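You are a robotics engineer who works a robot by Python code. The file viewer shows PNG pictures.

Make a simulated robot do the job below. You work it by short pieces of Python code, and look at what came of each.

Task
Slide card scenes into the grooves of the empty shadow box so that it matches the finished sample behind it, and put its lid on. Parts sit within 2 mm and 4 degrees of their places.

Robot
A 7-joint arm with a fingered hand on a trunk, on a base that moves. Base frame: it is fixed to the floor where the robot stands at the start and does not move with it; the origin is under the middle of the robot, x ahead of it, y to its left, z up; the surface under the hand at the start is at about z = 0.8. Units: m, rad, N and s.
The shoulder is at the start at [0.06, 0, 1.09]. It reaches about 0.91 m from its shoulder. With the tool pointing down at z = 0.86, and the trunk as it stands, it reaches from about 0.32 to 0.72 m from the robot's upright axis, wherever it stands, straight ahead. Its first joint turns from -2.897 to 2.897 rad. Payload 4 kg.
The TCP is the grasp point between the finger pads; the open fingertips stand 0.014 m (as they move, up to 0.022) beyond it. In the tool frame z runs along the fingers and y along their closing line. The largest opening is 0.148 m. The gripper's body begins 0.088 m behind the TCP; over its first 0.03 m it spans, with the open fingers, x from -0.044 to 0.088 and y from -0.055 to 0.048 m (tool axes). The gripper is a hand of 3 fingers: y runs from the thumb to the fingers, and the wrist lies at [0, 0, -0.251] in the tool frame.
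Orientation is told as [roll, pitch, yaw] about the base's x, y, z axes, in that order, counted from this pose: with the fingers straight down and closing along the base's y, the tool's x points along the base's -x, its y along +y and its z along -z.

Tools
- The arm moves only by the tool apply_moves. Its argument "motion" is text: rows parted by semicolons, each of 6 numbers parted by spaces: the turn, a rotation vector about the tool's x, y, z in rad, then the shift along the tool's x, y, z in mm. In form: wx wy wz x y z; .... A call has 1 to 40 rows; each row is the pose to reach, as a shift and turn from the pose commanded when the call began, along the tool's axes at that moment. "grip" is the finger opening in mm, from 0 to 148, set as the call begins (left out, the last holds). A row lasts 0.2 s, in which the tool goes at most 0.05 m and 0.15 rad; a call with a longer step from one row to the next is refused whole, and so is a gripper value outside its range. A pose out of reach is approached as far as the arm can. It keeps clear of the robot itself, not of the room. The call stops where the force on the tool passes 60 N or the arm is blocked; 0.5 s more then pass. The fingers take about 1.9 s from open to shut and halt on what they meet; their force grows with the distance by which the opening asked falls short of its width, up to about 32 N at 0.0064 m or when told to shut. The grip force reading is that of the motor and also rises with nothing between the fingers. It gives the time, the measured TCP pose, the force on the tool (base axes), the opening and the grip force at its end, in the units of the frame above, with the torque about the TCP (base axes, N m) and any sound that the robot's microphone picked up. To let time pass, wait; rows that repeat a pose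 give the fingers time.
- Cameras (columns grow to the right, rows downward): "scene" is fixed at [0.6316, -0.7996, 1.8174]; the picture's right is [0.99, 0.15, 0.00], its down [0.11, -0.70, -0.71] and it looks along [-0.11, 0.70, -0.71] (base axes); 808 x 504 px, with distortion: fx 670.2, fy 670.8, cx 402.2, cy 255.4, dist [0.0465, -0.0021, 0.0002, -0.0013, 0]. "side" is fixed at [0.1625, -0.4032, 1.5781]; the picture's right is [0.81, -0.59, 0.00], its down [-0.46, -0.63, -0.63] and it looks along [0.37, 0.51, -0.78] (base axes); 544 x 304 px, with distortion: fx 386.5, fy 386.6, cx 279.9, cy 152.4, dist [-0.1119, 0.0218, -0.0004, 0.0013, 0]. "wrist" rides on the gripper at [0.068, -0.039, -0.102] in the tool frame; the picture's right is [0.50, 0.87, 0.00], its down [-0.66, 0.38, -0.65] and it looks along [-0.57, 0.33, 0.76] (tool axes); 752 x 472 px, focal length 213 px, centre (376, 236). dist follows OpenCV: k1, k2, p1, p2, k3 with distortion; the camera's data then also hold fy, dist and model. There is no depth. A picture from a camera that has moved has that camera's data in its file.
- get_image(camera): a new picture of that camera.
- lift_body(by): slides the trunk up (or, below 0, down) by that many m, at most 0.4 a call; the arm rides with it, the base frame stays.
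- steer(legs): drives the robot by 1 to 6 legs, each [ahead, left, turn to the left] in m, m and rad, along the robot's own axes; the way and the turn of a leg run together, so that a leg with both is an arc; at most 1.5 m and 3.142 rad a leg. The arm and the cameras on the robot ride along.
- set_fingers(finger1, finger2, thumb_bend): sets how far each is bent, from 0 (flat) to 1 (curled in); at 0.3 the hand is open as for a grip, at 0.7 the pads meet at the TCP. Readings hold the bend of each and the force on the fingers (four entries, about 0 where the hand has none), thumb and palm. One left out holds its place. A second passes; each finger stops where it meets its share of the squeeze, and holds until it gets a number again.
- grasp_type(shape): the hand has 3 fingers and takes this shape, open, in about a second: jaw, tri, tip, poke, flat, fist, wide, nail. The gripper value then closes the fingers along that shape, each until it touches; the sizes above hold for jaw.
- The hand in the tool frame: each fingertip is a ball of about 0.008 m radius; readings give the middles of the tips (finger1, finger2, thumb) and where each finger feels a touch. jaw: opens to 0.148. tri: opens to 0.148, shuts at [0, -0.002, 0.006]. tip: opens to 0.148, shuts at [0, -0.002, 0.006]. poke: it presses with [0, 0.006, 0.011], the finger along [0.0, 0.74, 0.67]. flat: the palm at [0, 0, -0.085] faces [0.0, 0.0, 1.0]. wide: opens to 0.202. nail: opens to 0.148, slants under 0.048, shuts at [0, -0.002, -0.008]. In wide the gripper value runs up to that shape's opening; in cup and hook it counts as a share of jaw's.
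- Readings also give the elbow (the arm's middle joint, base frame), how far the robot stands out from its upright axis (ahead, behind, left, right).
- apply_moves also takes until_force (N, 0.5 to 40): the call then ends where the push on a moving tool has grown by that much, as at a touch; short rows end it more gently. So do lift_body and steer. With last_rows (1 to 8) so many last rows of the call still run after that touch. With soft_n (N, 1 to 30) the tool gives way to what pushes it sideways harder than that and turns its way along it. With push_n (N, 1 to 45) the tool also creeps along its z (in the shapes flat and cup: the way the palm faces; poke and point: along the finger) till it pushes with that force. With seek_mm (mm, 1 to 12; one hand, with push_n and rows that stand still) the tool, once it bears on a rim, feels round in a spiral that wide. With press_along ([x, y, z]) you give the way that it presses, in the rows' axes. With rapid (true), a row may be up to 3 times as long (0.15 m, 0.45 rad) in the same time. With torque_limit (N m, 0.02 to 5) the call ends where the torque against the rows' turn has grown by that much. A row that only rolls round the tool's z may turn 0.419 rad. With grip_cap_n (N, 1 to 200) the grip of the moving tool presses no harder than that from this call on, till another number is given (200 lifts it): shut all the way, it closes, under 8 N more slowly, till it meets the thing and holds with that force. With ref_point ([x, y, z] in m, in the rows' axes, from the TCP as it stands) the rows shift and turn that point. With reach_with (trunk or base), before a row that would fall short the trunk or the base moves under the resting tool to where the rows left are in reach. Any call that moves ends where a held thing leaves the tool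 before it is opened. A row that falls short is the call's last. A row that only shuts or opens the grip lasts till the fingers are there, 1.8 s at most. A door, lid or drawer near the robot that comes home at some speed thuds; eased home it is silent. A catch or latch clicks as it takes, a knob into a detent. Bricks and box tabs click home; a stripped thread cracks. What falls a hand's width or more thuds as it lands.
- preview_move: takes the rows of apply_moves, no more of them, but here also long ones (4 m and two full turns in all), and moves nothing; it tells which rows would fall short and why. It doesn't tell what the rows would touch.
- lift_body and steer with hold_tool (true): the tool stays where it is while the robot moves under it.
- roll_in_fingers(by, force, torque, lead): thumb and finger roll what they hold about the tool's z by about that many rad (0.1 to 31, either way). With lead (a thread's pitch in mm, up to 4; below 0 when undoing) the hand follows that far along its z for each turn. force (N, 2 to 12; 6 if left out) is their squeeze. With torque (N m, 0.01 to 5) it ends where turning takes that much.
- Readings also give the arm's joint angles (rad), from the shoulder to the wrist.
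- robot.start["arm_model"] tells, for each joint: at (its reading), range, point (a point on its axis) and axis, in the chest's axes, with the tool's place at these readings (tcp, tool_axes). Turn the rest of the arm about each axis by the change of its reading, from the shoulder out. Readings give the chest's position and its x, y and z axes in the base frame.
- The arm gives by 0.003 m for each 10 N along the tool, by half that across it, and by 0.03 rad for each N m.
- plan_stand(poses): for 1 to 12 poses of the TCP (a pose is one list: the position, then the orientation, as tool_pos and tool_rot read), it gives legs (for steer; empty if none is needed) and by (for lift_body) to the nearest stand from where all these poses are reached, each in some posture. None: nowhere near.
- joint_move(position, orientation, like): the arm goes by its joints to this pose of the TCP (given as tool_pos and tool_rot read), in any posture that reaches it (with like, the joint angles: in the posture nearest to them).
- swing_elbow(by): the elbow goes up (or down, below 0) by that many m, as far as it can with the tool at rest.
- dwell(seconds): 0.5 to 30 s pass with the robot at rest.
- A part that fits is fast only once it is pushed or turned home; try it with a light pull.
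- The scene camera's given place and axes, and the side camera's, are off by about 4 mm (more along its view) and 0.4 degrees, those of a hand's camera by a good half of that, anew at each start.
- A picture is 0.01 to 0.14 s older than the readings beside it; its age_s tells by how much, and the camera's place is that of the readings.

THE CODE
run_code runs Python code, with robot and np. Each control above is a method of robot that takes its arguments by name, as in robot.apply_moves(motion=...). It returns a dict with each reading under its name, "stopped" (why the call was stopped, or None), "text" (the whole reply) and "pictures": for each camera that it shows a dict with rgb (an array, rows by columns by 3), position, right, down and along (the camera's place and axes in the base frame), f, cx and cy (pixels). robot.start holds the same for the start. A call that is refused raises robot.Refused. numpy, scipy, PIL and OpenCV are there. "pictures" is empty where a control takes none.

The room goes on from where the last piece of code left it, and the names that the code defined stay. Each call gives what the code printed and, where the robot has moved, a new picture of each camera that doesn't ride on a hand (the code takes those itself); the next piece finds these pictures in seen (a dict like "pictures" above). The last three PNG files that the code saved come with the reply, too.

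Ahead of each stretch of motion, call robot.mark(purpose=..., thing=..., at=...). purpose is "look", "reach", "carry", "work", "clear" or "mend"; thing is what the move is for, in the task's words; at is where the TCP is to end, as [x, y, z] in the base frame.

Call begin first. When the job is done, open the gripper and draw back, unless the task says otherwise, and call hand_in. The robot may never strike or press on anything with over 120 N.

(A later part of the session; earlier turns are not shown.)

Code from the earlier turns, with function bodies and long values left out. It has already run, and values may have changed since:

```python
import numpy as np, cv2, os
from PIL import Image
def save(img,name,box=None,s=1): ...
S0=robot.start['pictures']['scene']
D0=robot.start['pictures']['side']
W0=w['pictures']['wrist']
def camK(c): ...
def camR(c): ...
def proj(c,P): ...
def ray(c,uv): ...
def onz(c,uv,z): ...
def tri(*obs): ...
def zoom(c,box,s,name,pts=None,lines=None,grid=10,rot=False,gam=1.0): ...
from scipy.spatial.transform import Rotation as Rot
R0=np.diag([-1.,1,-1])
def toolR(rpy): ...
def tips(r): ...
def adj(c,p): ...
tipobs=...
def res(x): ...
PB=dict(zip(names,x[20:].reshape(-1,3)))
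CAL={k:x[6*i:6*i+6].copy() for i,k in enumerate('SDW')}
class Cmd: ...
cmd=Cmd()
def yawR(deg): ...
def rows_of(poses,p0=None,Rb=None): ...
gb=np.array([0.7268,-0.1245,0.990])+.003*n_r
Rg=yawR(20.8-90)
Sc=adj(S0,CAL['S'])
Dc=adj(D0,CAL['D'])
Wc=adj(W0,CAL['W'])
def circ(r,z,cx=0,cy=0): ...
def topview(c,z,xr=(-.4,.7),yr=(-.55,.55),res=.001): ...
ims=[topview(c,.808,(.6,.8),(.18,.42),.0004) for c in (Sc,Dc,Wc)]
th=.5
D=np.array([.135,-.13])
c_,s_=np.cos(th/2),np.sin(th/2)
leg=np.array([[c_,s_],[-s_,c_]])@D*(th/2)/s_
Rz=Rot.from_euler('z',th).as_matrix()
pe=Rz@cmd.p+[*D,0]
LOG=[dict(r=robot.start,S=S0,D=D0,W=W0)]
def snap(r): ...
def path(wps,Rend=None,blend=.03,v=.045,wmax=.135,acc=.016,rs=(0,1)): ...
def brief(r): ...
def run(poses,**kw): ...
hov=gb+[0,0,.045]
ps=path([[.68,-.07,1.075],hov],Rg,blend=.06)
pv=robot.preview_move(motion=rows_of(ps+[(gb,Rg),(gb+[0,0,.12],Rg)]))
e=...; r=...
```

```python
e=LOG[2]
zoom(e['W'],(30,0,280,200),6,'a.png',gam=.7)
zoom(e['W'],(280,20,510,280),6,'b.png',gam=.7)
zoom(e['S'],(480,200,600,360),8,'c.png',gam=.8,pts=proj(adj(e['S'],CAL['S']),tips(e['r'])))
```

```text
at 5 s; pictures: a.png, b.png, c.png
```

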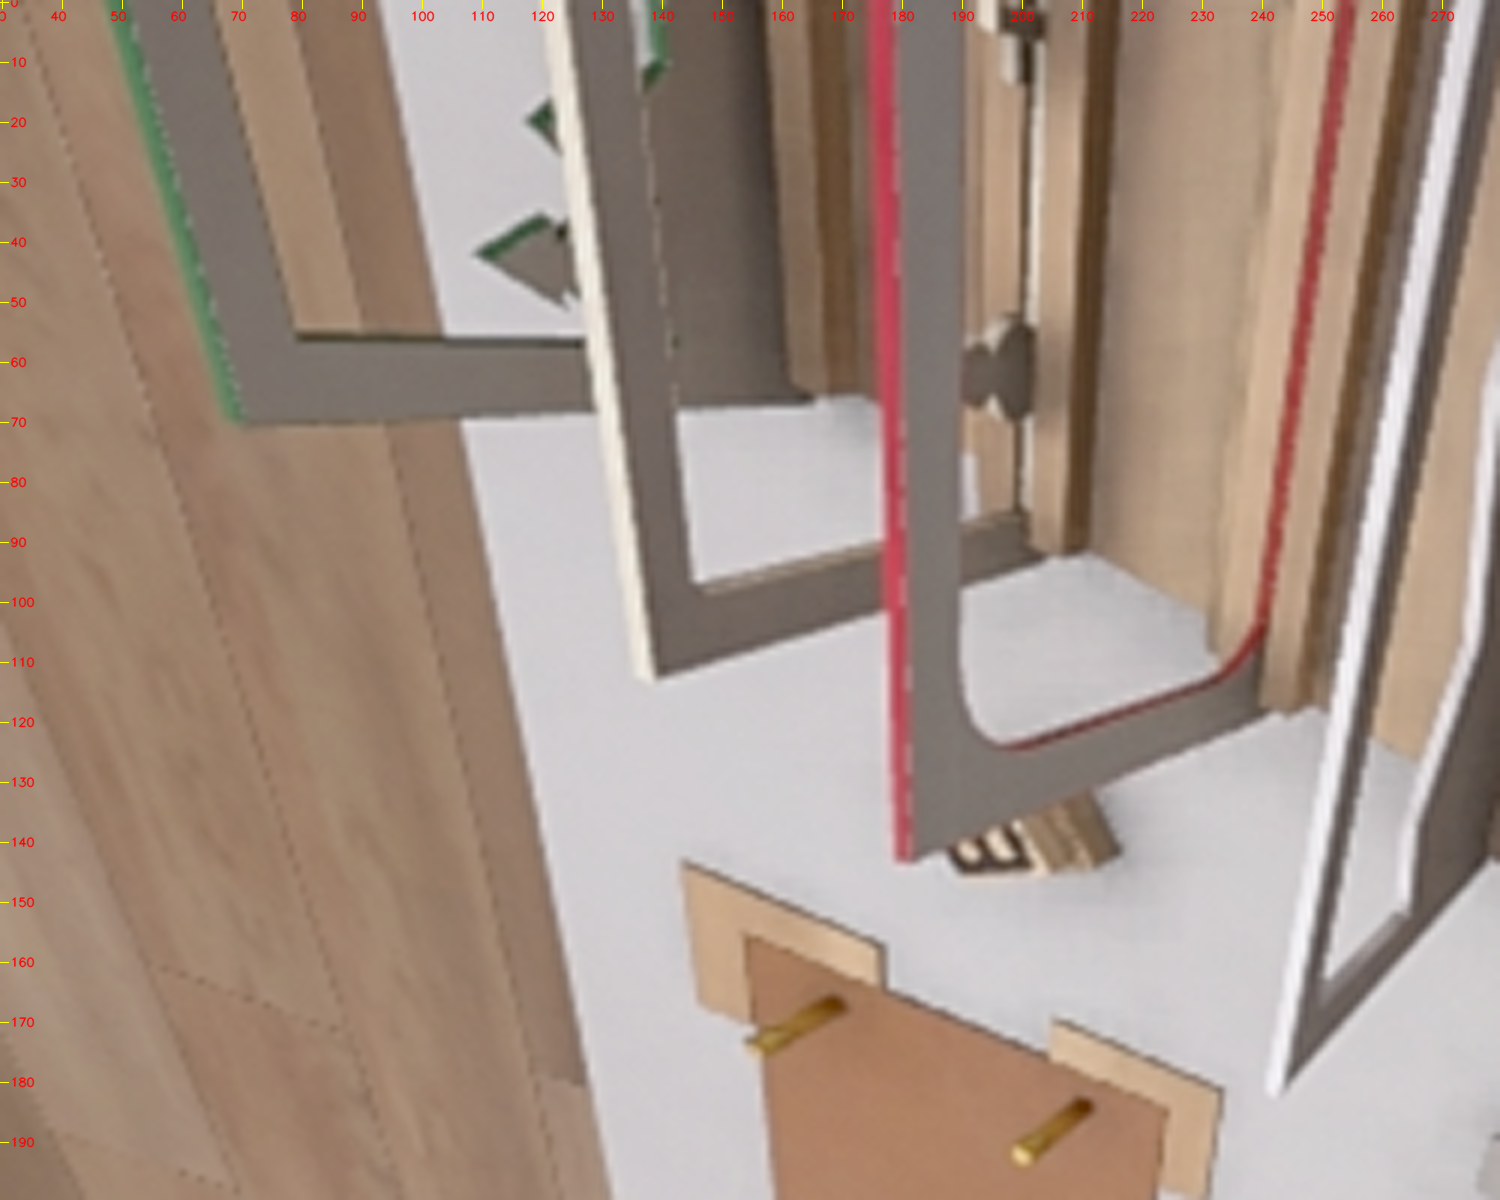

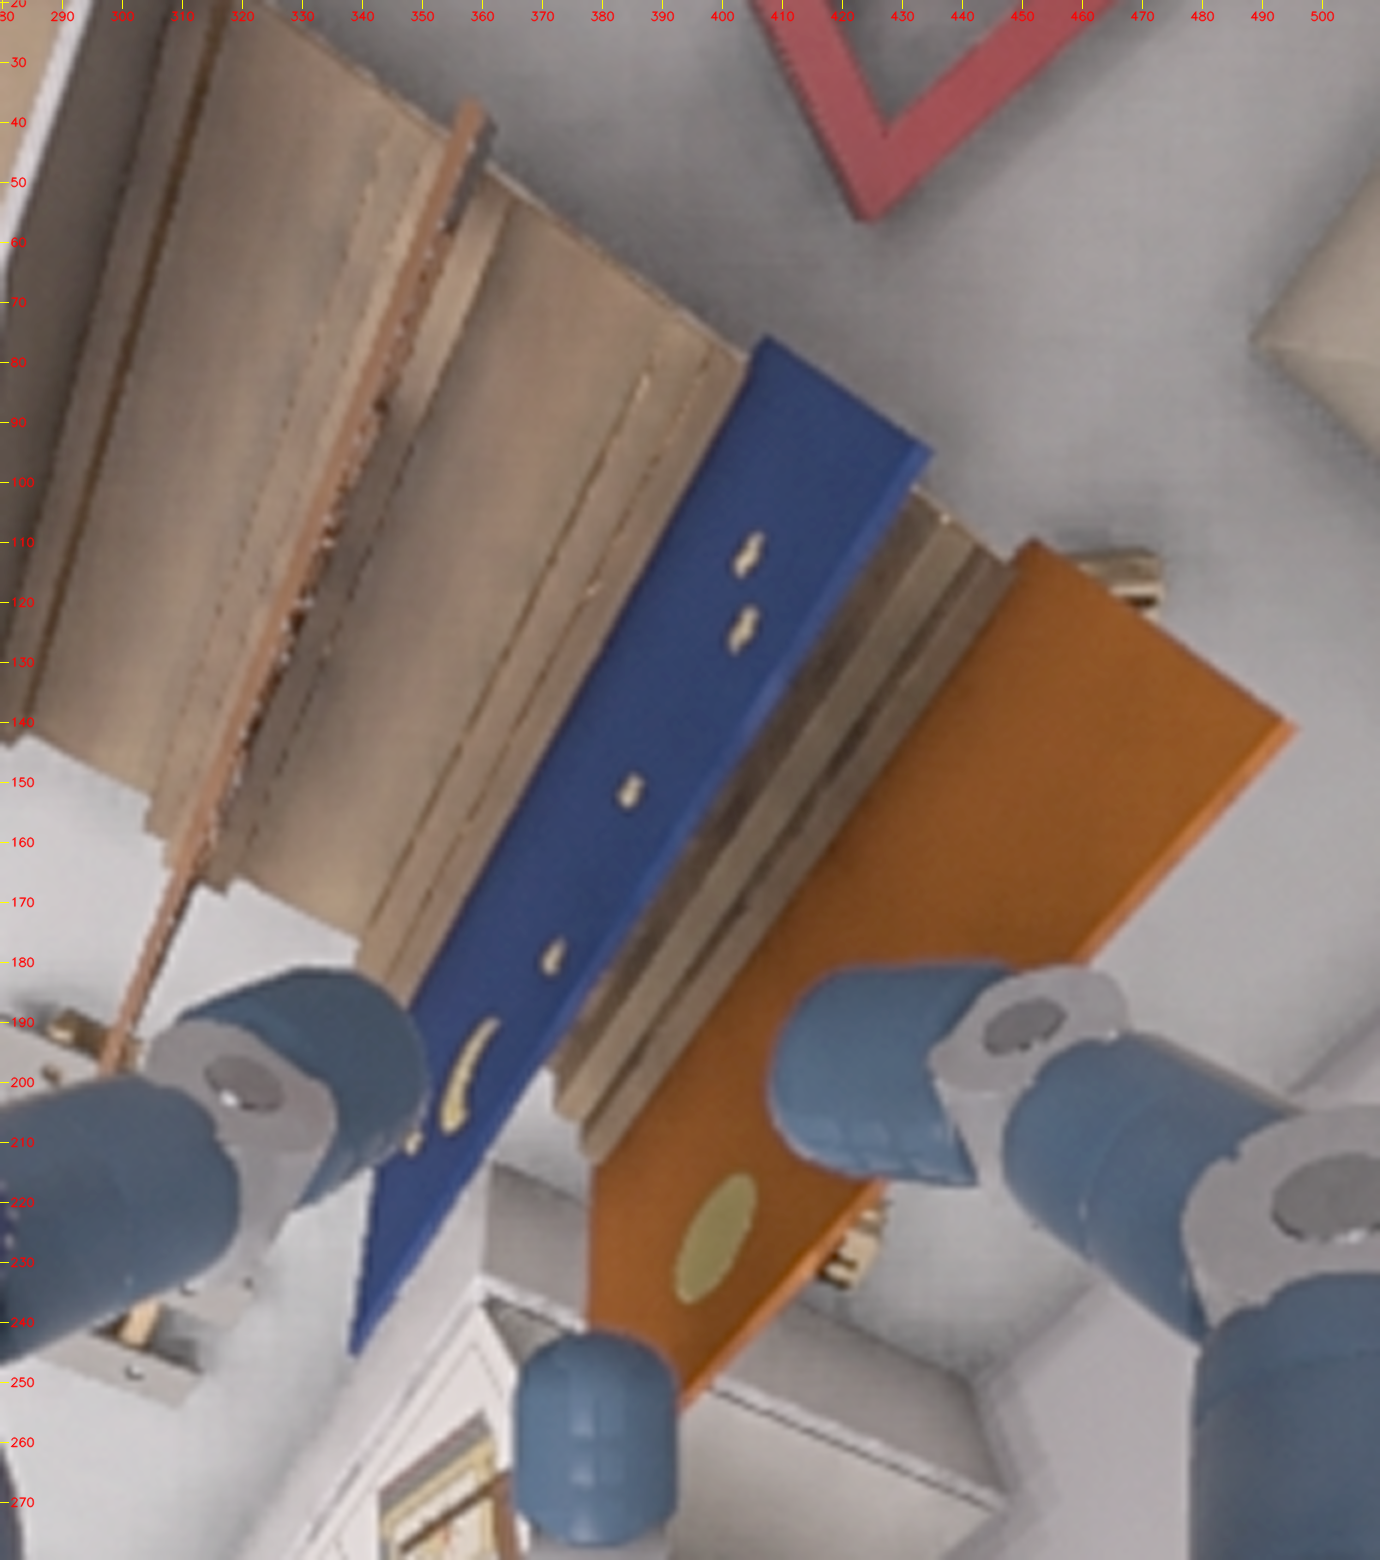

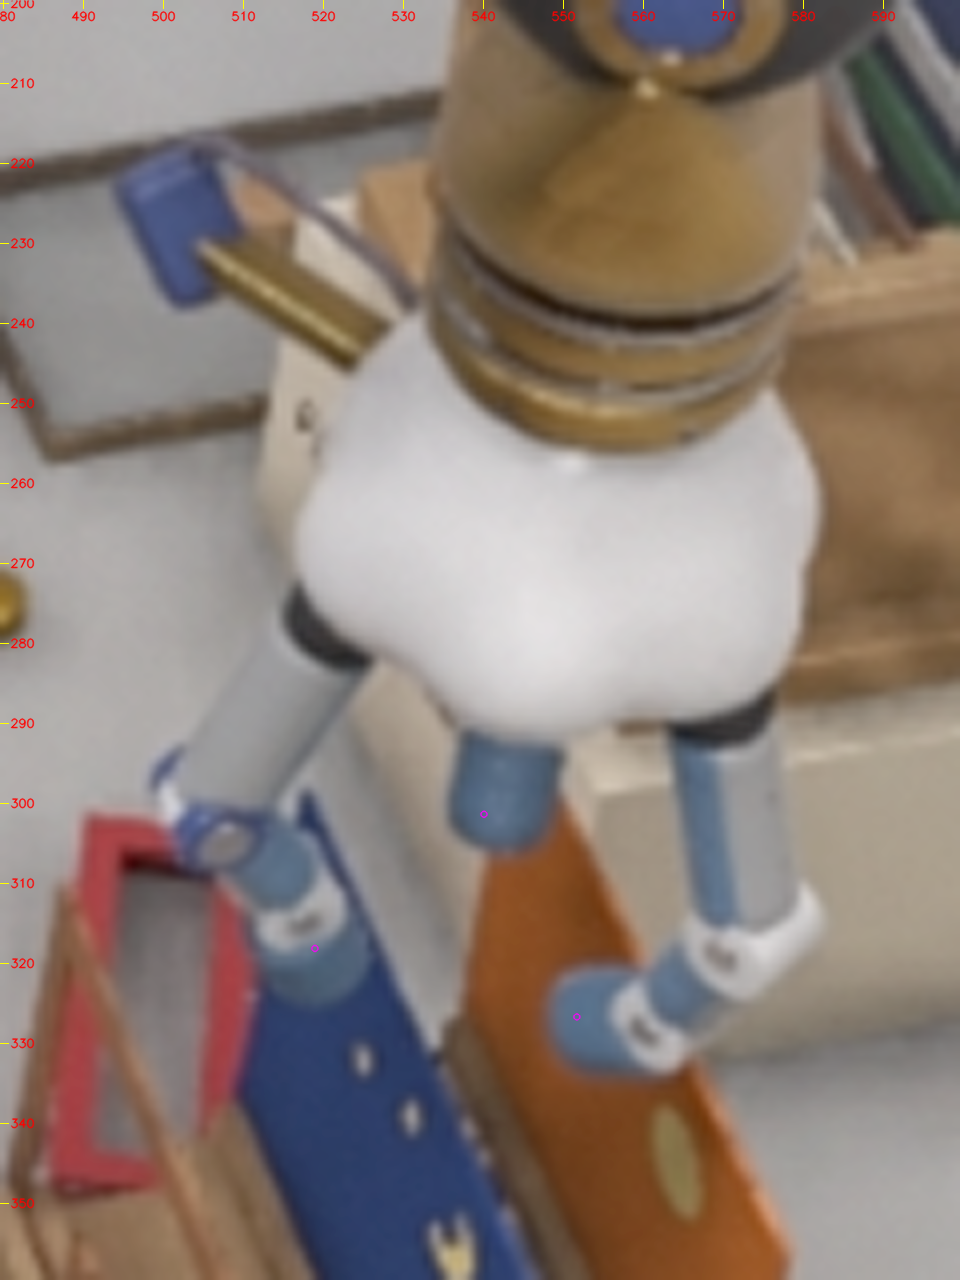

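```python
from scipy.ndimage import map_coordinates, gaussian_filter
def proj(c,P):
    P=np.atleast_2d(np.array(P,float)); R=np.array([c['right'],c['down'],c['along']])
    Q=(P-c['position'])@R.T; z=np.maximum(Q[:,2],1e-4); x=Q[:,0]/z; y=Q[:,1]/z
    if 'dist' in c:
        k1,k2,p1,p2,k3=c['dist']; r2=x*x+y*y; g=1+k1*r2+k2*r2*r2
        x,y=x*g+2*p1*x*y+p2*(r2+2*x*x),y*g+p1*(r2+2*y*y)+2*p2*x*y
    return np.c_[c['f']*x+c['cx'],c.get('fy',c['f'])*y+c['cy']]
SG=np.array([[i,j,k] for i in(0,1) for j in(0,1) for k in(0,1)])
def frame(x,y,z,yaw,lean=0,roll=0): return np.array([x,y,z]),Rot.from_euler('ZYX',[yaw,lean,roll]).as_matrix()
def cub(F,lo,hi): return (F[0],F[1],np.array(lo,float),np.array(hi,float))
def edge_pts(cb,ax,s1,s2,u):
    o,R,lo,hi=cb; a,b=[i for i in range(3) if i!=ax]; L=np.zeros((len(u),3))
    L[:,ax]=lo[ax]+u*(hi[ax]-lo[ax]); L[:,a]=(lo,hi)[s1][a]; L[:,b]=(lo,hi)[s2][b]
    return o+L@R.T
def hidden(C,P,cubs,eps=2e-4):
    h=np.zeros(len(P),bool)
    for o,R,lo,hi in cubs:
        c=(C-o)@R; d=(P-C)@R; d=np.where(abs(d)<1e-12,1e-12,d)
        t1=(lo+eps-c)/d; t2=(hi-eps-c)/d
        tn=np.minimum(t1,t2).max(1); tf=np.maximum(t1,t2).min(1)
        h|=(tn<tf)&(tn<1-1e-4)&(tf>0)
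    return h
def faces_seen(C,cb,ax,s1,s2):
    o,R,lo,hi=cb; c=(C-o)@R; a,b=[i for i in range(3) if i!=ax]
    f=lambda i,s:(c[i]>hi[i]) if s else (c[i]<lo[i])
    return int(f(a,s1))+int(f(b,s2))
def measure(c,model,edges,mask=None,rad=2.,step=2.5,gmin=5.,crease=False):
    """for model edges (cuboid name, axis, side, side, crease allowed) find the picture's edge next to each sample"""
    img=c['rgb'].astype(float); H,W=img.shape[:2]; out=[]; cubs=list(model.values())
    for nm,ax,s1,s2,cr in edges:
        cb=model[nm]; fs=faces_seen(c['position'],cb,ax,s1,s2)
        if fs==0 or (fs==2 and not cr): continue
        E=edge_pts(cb,ax,s1,s2,np.array([0,1.]))
        if ((E-c['position'])@c['along']).min()<.02: continue
        uv=proj(c,E); Lp=np.linalg.norm(uv[1]-uv[0])
        if Lp<5: continue
        n=int(min(Lp/step,60)); m=min(.3,2./Lp); u=np.linspace(m,1-m,max(n,1))
        P=edge_pts(cb,ax,s1,s2,u); p=proj(c,P); d=proj(c,edge_pts(cb,ax,s1,s2,u+1e-3))-p; d/=np.linalg.norm(d,axis=1)[:,None]; nn=np.c_[-d[:,1],d[:,0]]
        ok=~hidden(c['position'],P,cubs)&(p[:,0]>4)&(p[:,0]<W-5)&(p[:,1]>4)&(p[:,1]<H-5)
        if mask is not None: ok&=mask[np.clip(p[:,1].round().astype(int),0,H-1),np.clip(p[:,0].round().astype(int),0,W-1)]==0
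        if not ok.any(): continue
        u,p,d,nn=u[ok],p[ok],d[ok],nn[ok]
        s=np.arange(-rad-.75,rad+.751,.125); al=np.arange(-1.5,1.51,.5)
        G=p[:,None,None,:]+s[None,:,None,None]*nn[:,None,None,:]+al[None,None,:,None]*d[:,None,None,:]
        X=G[...,0].reshape(len(u),-1).astype(np.float32); Y=G[...,1].reshape(len(u),-1).astype(np.float32)
        pr=cv2.remap(img.astype(np.float32),X,Y,cv2.INTER_CUBIC).reshape(len(u),len(s),len(al),3).mean(2)
        g=np.linalg.norm(pr[:,8:]-pr[:,:-8],axis=2); sg=s[4:-4]
        keep=[];off=[];st=[]
        for i in range(len(u)):
            gi=g[i]; pk=[j for j in range(1,len(gi)-1) if gi[j]>=gi[j-1] and gi[j]>gi[j+1] and gi[j]>gmin]
            if not pk: continue
            j=max(pk,key=lambda j:gi[j]*np.exp(-.5*(sg[j]/(rad*.7))**2))
            keep.append(i); off.append(sg[j]+.125*.5*(gi[j-1]-gi[j+1])/(gi[j-1]-2*gi[j]+gi[j+1])); st.append(gi[j])
        if keep:
            keep=np.array(keep); out.append(dict(e=(nm,ax,s1,s2),u=u[keep],n=nn[keep],q=p[keep]+np.array(off)[:,None]*nn[keep],w=np.clip(np.array(st)/25,.25,1)/np.sqrt(max(1,len(keep)/6))))
    return out
def edge_res(c,model,ms):
    if not ms: return np.zeros(0)
    P=np.vstack([edge_pts(model[m['e'][0]],*m['e'][1:],m['u']) for m in ms])
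    return ((proj(c,P)-np.vstack([m['q'] for m in ms]))*np.vstack([m['n'] for m in ms])).sum(1)*np.concatenate([m['w'] for m in ms])
def overlay(c,model,box,s,name,ms=None,only=None,gam=.7,grid=10):
    lines=[];cubs=list(model.values())
    for nm,cb in model.items():
        if only and not any(nm.startswith(o) for o in only): continue
        for ax in range(3):
            for s1 in(0,1):
                for s2 in(0,1):
                    if not faces_seen(c['position'],cb,ax,s1,s2): continue
                    P=edge_pts(cb,ax,s1,s2,np.linspace(0,1,31)); ok=~hidden(c['position'],P,cubs)&((P-c['position'])@c['along']>.02); p=proj(c,P); ok&=(abs(p)<2000).all(1)
                    lines+=[(p[i],p[i+1]) for i in range(30) if ok[i] and ok[i+1]]
    return zoom(c,box,s,name,lines=lines,pts=None if not ms else np.vstack([m['q'] for m in ms]),gam=gam,grid=grid)
def pmask(shape,*polys,grow=3):
    m=np.zeros(shape[:2],np.uint8)
    for p in polys: cv2.fillPoly(m,[np.array(p,np.int32)],1)
    return cv2.dilate(m,np.ones((2*grow+1,2*grow+1),np.uint8))
body=[(160,472),(195,380),(290,378),(330,365),(380,356),(430,365),(475,378),(575,380),(612,472)]
M_open=pmask((472,752),body,[(200,150),(215,133),(240,131),(259,148),(250,200),(250,240),(265,270),(295,380),(190,390),(181,215),(196,198)],
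  [(500,152),(515,134),(545,133),(562,155),(570,200),(586,215),(578,390),(475,380),(486,335),(515,235),(512,185)],[(366,290),(378,284),(390,290),(396,362),(362,362)])
M_42=pmask((472,752),body,[(224,215),(240,202),(280,203),(303,195),(315,185),(338,180),(352,195),(345,215),(320,228),(280,248),(293,380),(200,380),(218,240)],
  [(407,198),(418,180),(460,179),(468,192),(496,204),(530,208),(540,240),(563,380),(475,380),(478,244),(445,220),(415,215)],[(365,250),(378,240),(393,250),(398,362),(362,362)])
CK='gcrwbno'
par={}; sig={}
def P_(k,v,s): par[k]=float(v); sig[k]=s
P_('cw',.14,.002);P_('ch',.1,.002);P_('ct',.0022,.0007)
for i,k in enumerate(CK):
    m=(PB[k+'L']+PB[k+'R'])/2
    P_(k+'x',m[0],.005);P_(k+'y',m[1],.005);P_(k+'yaw',np.radians(20.8),.01);P_(k+'lean',[-.04,.04,-.04,.04,.04,.04,-.04][i],.02)
P_('cz',.908,.004);P_('cstep',.016,.0005)
P_('bx',.5057,.005);P_('by',.2638,.005);P_('byaw',np.radians(21.7),.03);P_('bz',.922,.005);P_('bh',.104,.004)
P_('bW',.152,.004);P_('bD',.102,.004);P_('bt',.005,.001);P_('rd',.004,.001);P_('bb',.004,.001)
P_('pW',.176,.004);P_('pF',.062,.004);P_('pB',.062,.004);P_('pt',.016,.002)
P_('g0',-.039,.003);P_('gp',.015,.001);P_('gw',.0035,.001)
def card_cub(p,F): return cub(F,[-p['ct']/2,-p['cw']/2,-p['ch']],[p['ct']/2,p['cw']/2,0])
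def box_model(p,ribs=True):
    F=frame(p['bx'],p['by'],p['bz'],p['byaw']); W,D,h,t=p['bW']/2,p['bD']/2,p['bh'],p['bt']; m={}
    m['Bl']=cub(F,[-D,W-t,-h],[D,W,0]); m['Br']=cub(F,[-D,-W,-h],[D,-W+t,0]); m['Bb']=cub(F,[D-p['bb'],-W+t,-h],[D,W-t,0])
    m['Bp']=cub(F,[-p['pF'],-p['pW']/2,-h-p['pt']],[p['pB'],p['pW']/2,-h])
    if ribs:
        g=p['g0']+p['gp']*np.arange(6); a=np.r_[-D,g+p['gw']/2]; b=np.r_[g-p['gw']/2,D-p['bb']]
        for i in range(7):
            m['Rl%d'%i]=cub(F,[a[i],W-t-p['rd'],-h],[b[i],W-t,0]); m['Rr%d'%i]=cub(F,[a[i],-W+t,-h],[b[i],-W+t+p['rd'],0])
    return m
def model_of(p,cards=CK,ribs=True):
    m=box_model(p,ribs)
    for k in cards: m['C'+k]=card_cub(p,frame(p[k+'x'],p[k+'y'],p['cz']+CK.index(k)*p['cstep'],p[k+'yaw'],p[k+'lean']))
    return m
mod=model_of(par)
W1=adj(LOG[1]['W'],CAL['W']); W2=adj(LOG[2]['W'],CAL['W'])
overlay(W2,mod,(30,0,510,280),3.3,'a.png',grid=20)
overlay(W1,mod,(340,125,480,270),9,'b.png')
overlay(adj(LOG[2]['S'],CAL['S']),mod,(380,155,480,275),10,'c.png')
```

```text
at 5 s; pictures: a.png, b.png, c.png
```

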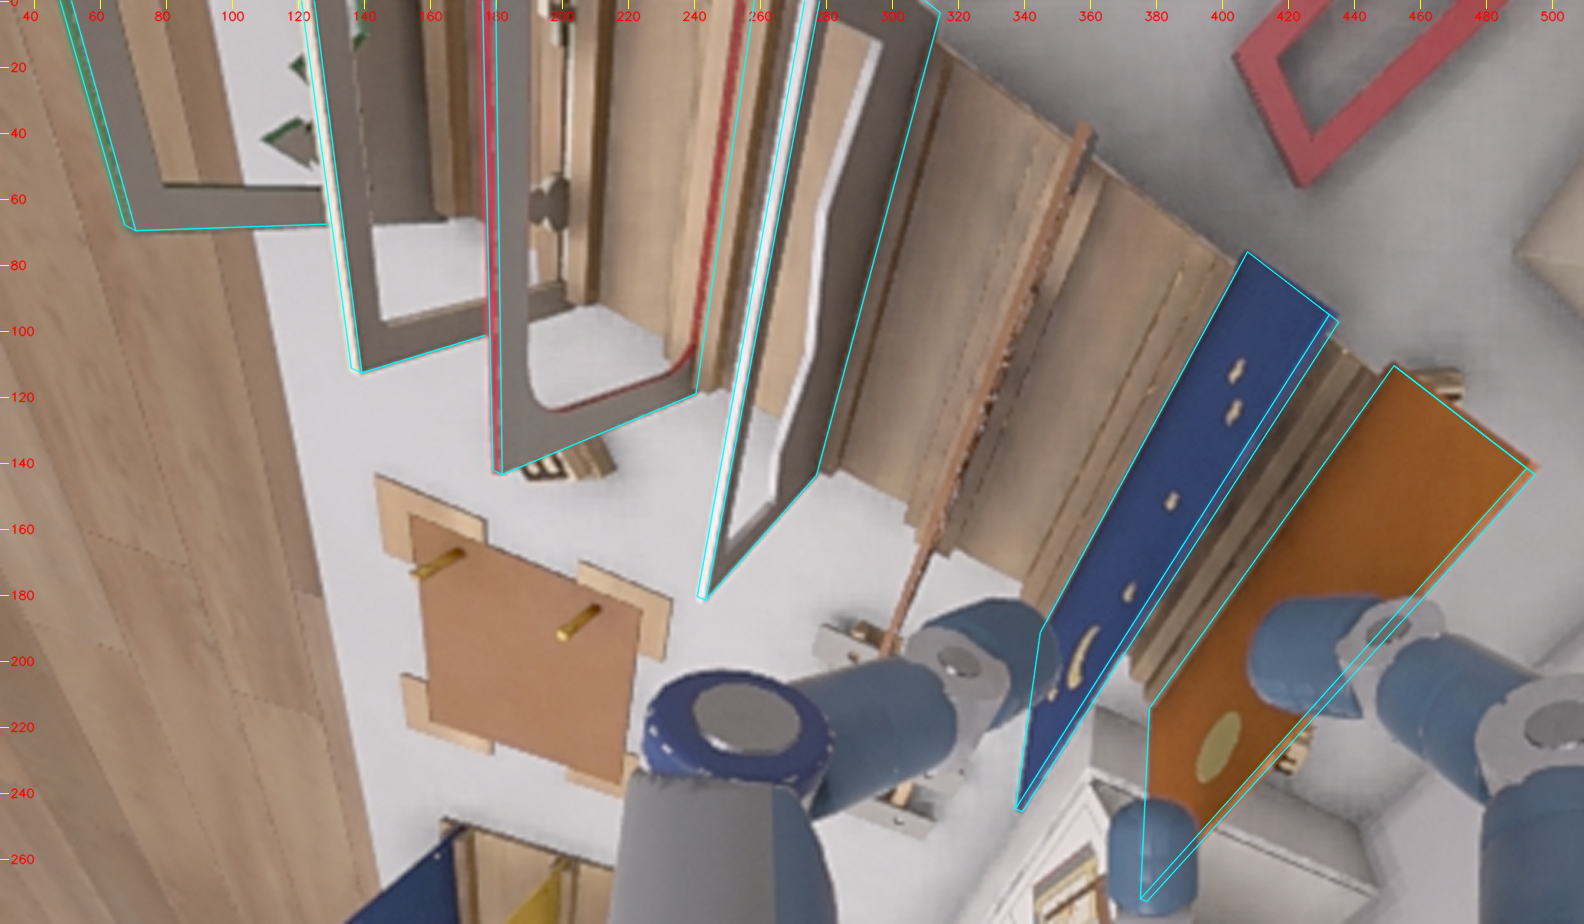

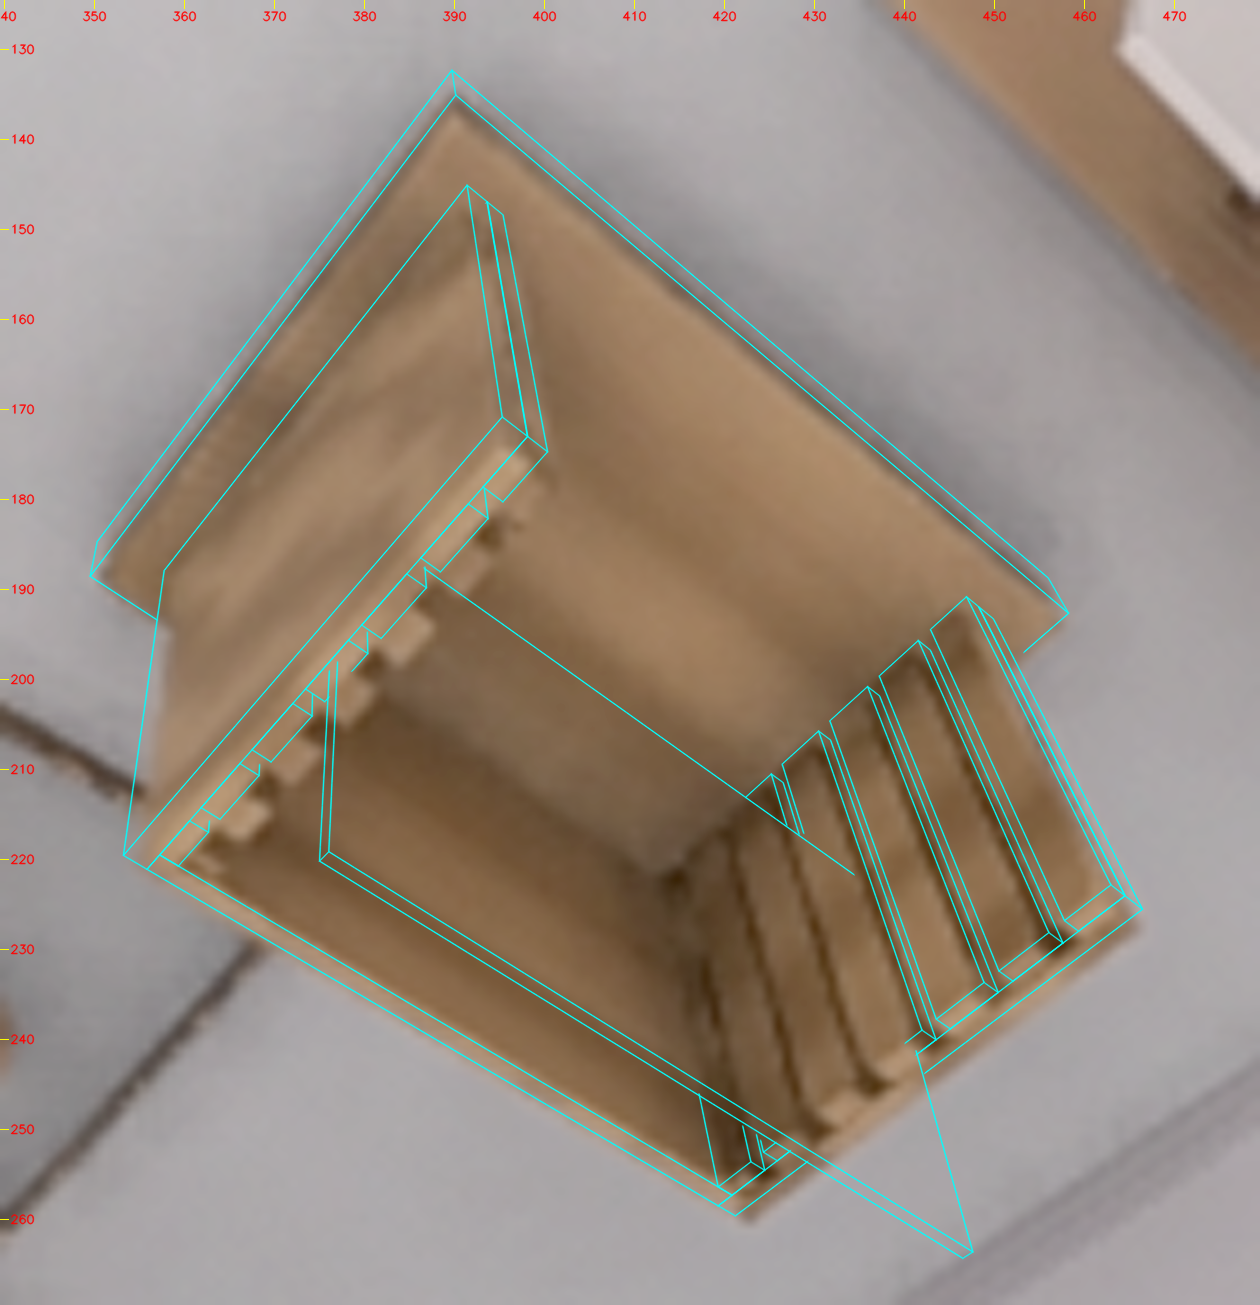

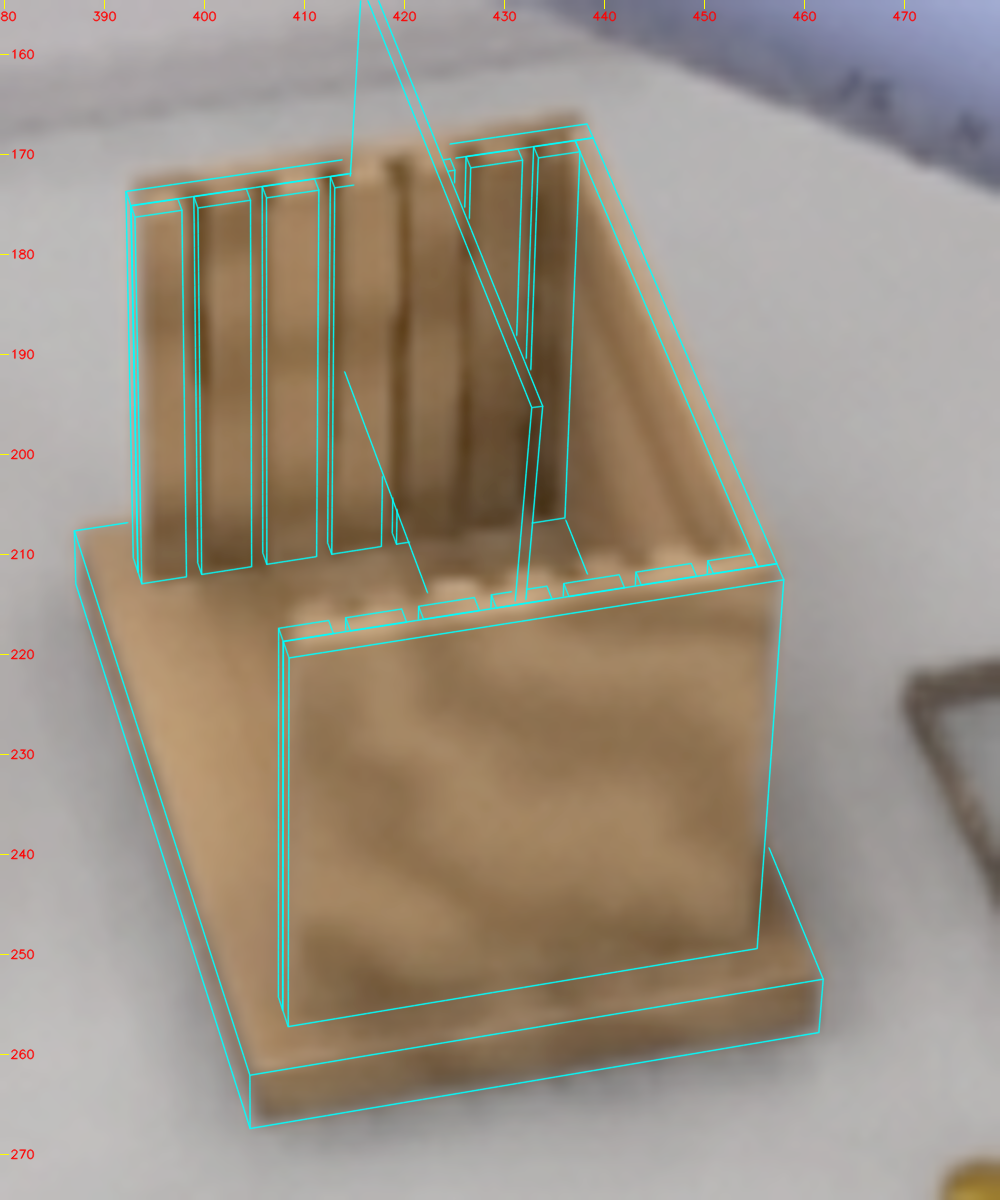

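```python
CK='gcrwhno'
m=(PB['bL']+PB['bR'])/2; P_('hx',m[0],.005);P_('hy',m[1],.005);P_('hyaw',np.radians(20.8),.01);P_('hlean',.04,.02); par.pop('blean');sig.pop('blean')
def model_of(p,cards=CK,ribs=True):
    m=box_model(p,ribs)
    for k in cards: m['C'+k]=card_cub(p,frame(p[k+'x'],p[k+'y'],p['cz']+CK.index(k)*p['cstep'],p[k+'yaw'],p[k+'lean']))
    return m
P_('bx',.5062,.005);P_('by',.2655,.005);P_('bD',.099,.004);P_('bW',.151,.004);P_('pF',.060,.004);P_('pB',.061,.004);P_('pW',.174,.004);P_('rd',.005,.001)
prior=dict(par)
for g,s in (('S',[.006]*3+[.004,.004,.007]),('D',[.006]*3+[.004,.004,.007]),('W',[.004]*3+[.0025]*3)):
    for i in range(6): P_(g+str(i),CAL[g][i],s[i]); prior[g+str(i)]=0
def add_shot(j):
    for i in range(6): P_('W%d_%d'%(j,i),0,[.002,.0005][i//3]); prior['W%d_%d'%(j,i)]=0
for j in range(3): add_shot(j)
def cam_of(p,j,g):
    v=np.array([p[g+str(i)] for i in range(6)]); c=LOG[j][g]
    if g=='W' and 'W%d_0'%j in p:
        c=dict(c); dv=np.array([p['W%d_%d'%(j,i)] for i in range(6)]); Rd=Rot.from_rotvec(dv[:3]).as_matrix(); tp=np.array(LOG[j]['r']['tool_pos'])
        c['position']=tp+Rd@(c['position']-tp)+dv[3:]
        for k in('right','down','along'): c[k]=Rd@c[k]
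    return adj(c,v)
def card_edges(k,bottom=False): return [('C'+k,1,s,1,False) for s in(0,1)]+[('C'+k,2,a,b,False) for a in(0,1) for b in(0,1)]+([('C'+k,1,s,0,False) for s in(0,1)] if bottom else [])
BOXE=[('Bp',ax,a,b,False) for ax in range(3) for a in(0,1) for b in(0,1)]+[('Bl',0,1,1,False),('Bl',2,0,1,False),('Bl',2,1,1,False),('Br',0,0,1,True),('Br',2,0,0,False),('Br',2,1,0,False),('Bb',1,1,1,False),('Bp',0,0,1,True),('Bp',1,0,1,True)]
CARDE=sum([card_edges(k) for k in CK],[])
mS0=pmask((504,808),[(400,150),(420,150),(420,187),(405,187)])
mD1=pmask((304,544),[(208,60),(228,60),(228,90),(208,90)])
shots=[(0,'S',CARDE,None),(2,'S',BOXE,None),(1,'D',CARDE+BOXE,mD1),(0,'W',CARDE+BOXE,M_open),(1,'W',CARDE+BOXE,M_open),(2,'W',CARDE,M_42)]
tipx=[(0,'S',tipobs['S'],.5),(0,'D',tipobs['D'],.5),(0,'W',tipobs['W'],1.5)]
P_('tr',.0842,.002);P_('tz',.0055,.001); prior['tr']=.084; prior['tz']=.0055
def fit(shots,free=None,iters=3,rads=(2.5,1.5,1.2),mfun=None,extra=None,verbose=True):
    free=free or list(par); mfun=mfun or (lambda p,j:model_of(p))
    for it in range(iters):
        MS=[measure(cam_of(par,j,g),mfun(par,j),E,mk,rad=rads[min(it,len(rads)-1)]) for j,g,E,mk in shots]
        sc=np.array([sig[k] for k in free]); pr=np.array([prior[k] for k in free])
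        def rf(x):
            p=dict(par); p.update(zip(free,x*sc)); out=[x-pr/sc]; cache={}
            for (j,g,E,mk),ms in zip(shots,MS):
                if j not in cache: cache[j]=mfun(p,j)
                out.append(edge_res(cam_of(p,j,g),cache[j],ms)/.3)
            if extra: out.append(extra(p))
            return np.concatenate(out)
        x0=np.array([par[k] for k in free])/sc; nP=len(free)
        for gn in range(4):
            r0=rf(x0); J=np.array([(rf(x0+1e-3*np.eye(nP)[i])-r0)/1e-3 for i in range(nP)]).T if gn in(0,2) else J
            dx=np.zeros(nP)
            for irls in range(8):
                rr=r0+J@dx; w=1/(1+(rr/1.5)**2); w[:nP]=1
                A=J.T@(J*w[:,None]); dx=-np.linalg.solve(A,J.T@(w*r0))
            x0=x0+dx
        par.update(zip(free,x0*sc))
    sd=dict(zip(free,np.sqrt(np.diag(np.linalg.inv(A)))*sc))
    if verbose:
        for (j,g,E,mk),ms in zip(shots,MS):
            rr=edge_res(cam_of(par,j,g),mfun(par,j),ms); print(j,g,len(rr),'median px %.2f'%np.median(abs(rr)) if len(rr) else '')
    return MS,sd
def tipres(p):
    out=[]
    for j,g,o,s in tipx:
        r=LOG[j]['r']; rr,zz=p['tr'],p['tz']; dv=np.array([p['W%d_%d'%(j,i)] for i in range(6)])
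        T=np.array(r['tool_pos'])+dv[3:]+np.array([[rr*.866,rr*.5,zz],[-rr*.866,rr*.5,zz],[0,-rr,zz]])@(Rot.from_rotvec(dv[:3]).as_matrix()@toolR(r['tool_rot'])).T
        out.append(((proj(cam_of(p,j,g),T)-o)/s).ravel())
    return np.concatenate(out)
import time; t0=time.time()
MS,sd=fit(shots,extra=tipres); print(time.time()-t0)
def show(keys,sd=None): print('; '.join('%s %.4f'%(k,par[k])+('±%.4f'%sd[k] if sd and k in sd else '') for k in keys))
show(list(par),sd)
mod=model_of(par)
overlay(cam_of(par,2,'W'),mod,(30,0,510,280),3.3,'a.png',grid=20)
overlay(cam_of(par,1,'W'),mod,(340,125,480,270),9,'b.png',ms=MS[4])
overlay(cam_of(par,2,'S'),mod,(380,155,480,275),10,'c.png',ms=MS[1])
```

```text
0 S 406 median px 0.12
2 S 181 median px 0.09
1 D 449 median px 0.12
0 W 678 median px 0.05
1 W 373 median px 0.04
2 W 425 median px 0.06
5.11686372756958
cw 0.1395±0.0003; ch 0.1000±0.0020; ct 0.0017±0.0001; gx 0.4858±0.0005; gy -0.2160±0.0005; gyaw 0.3687±0.0017; glean -0.0427±0.0023; cx 0.5397±0.0005; cy -0.1951±0.0005; cyaw 0.3668±0.0018; clean 0.0384±0.0025; rx 0.5782±0.0005; ry -0.1803±0.0005; ryaw 0.3689±0.0019; rlean -0.0458±0.0025; wx 0.6326±0.0005; wy -0.1596±0.0005; wyaw 0.3657±0.0020; wlean 0.0421±0.0026; bx 0.5062±0.0006; by 0.2654±0.0009; byaw 0.3825±0.0020; nx 0.7258±0.0006; ny -0.1239±0.0005; nyaw 0.3656±0.0018; nlean 0.0411±0.0029; ox 0.7646±0.0007; oy -0.1089±0.0005; oyaw 0.3659±0.0019; olean -0.0386±0.0030; cz 0.9093±0.0012; cstep 0.0159±0.0001; bz 0.9234±0.0012; bh 0.1063±0.0004; bW 0.1516±0.0004; bD 0.0978±0.0003; bt 0.0050±0.0010; rd 0.0050±0.0010; bb 0.0040±0.0010; pW 0.1762±0.0005; pF 0.0611±0.0002; pB 0.0615±0.0004; pt 0.0150±0.0003; g0 -0.0390±0.0030; gp 0.0150±0.0010; gw 0.0035±0.0010; hx 0.6788±0.0005; hy -0.1417±0.0005; hyaw 0.3661±0.0018; hlean 0.0367±0.0023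; S0 0.0069±0.0012; S1 0.0021±0.0015; S2 -0.0003±0.0015; S3 -0.0056±0.0018; S4 -0.0039±0.0016; S5 0.0050±0.0023; D0 -0.0032±0.0019; D1 -0.0038±0.0016; D2 0.0015±0.0015; D3 -0.0011±0.0014; D4 0.0032±0.0017; D5 0.0048±0.0016; W0 0.0009±0.0016; W1 0.0013±0.0015; W2 0.0037±0.0015; W3 -0.0011±0.0004; W4 -0.0023±0.0007; W5 0.0001±0.0008; W0_0 0.0007±0.0012; W0_1 -0.0028±0.0014; W0_2 0.0015±0.0012; W0_3 -0.0002±0.0004; W0_4 0.0002±0.0004; W0_5 0.0003±0.0003; W1_0 -0.0002±0.0014; W1_1 0.0011±0.0015; W1_2 -0.0006±0.0012; W1_3 0.0002±0.0004; W1_4 -0.0003±0.0004; W1_5 0.0002±0.0003; W2_0 0.0006±0.0016; W2_1 0.0023±0.0014; W2_2 -0.0007±0.0012; W2_3 0.0002±0.0005; W2_4 -0.0000±0.0004; W2_5 -0.0006±0.0004; tr 0.0839±0.0004; tz 0.0053±0.0009
at 5 s; pictures: a.png, b.png, c.png
```

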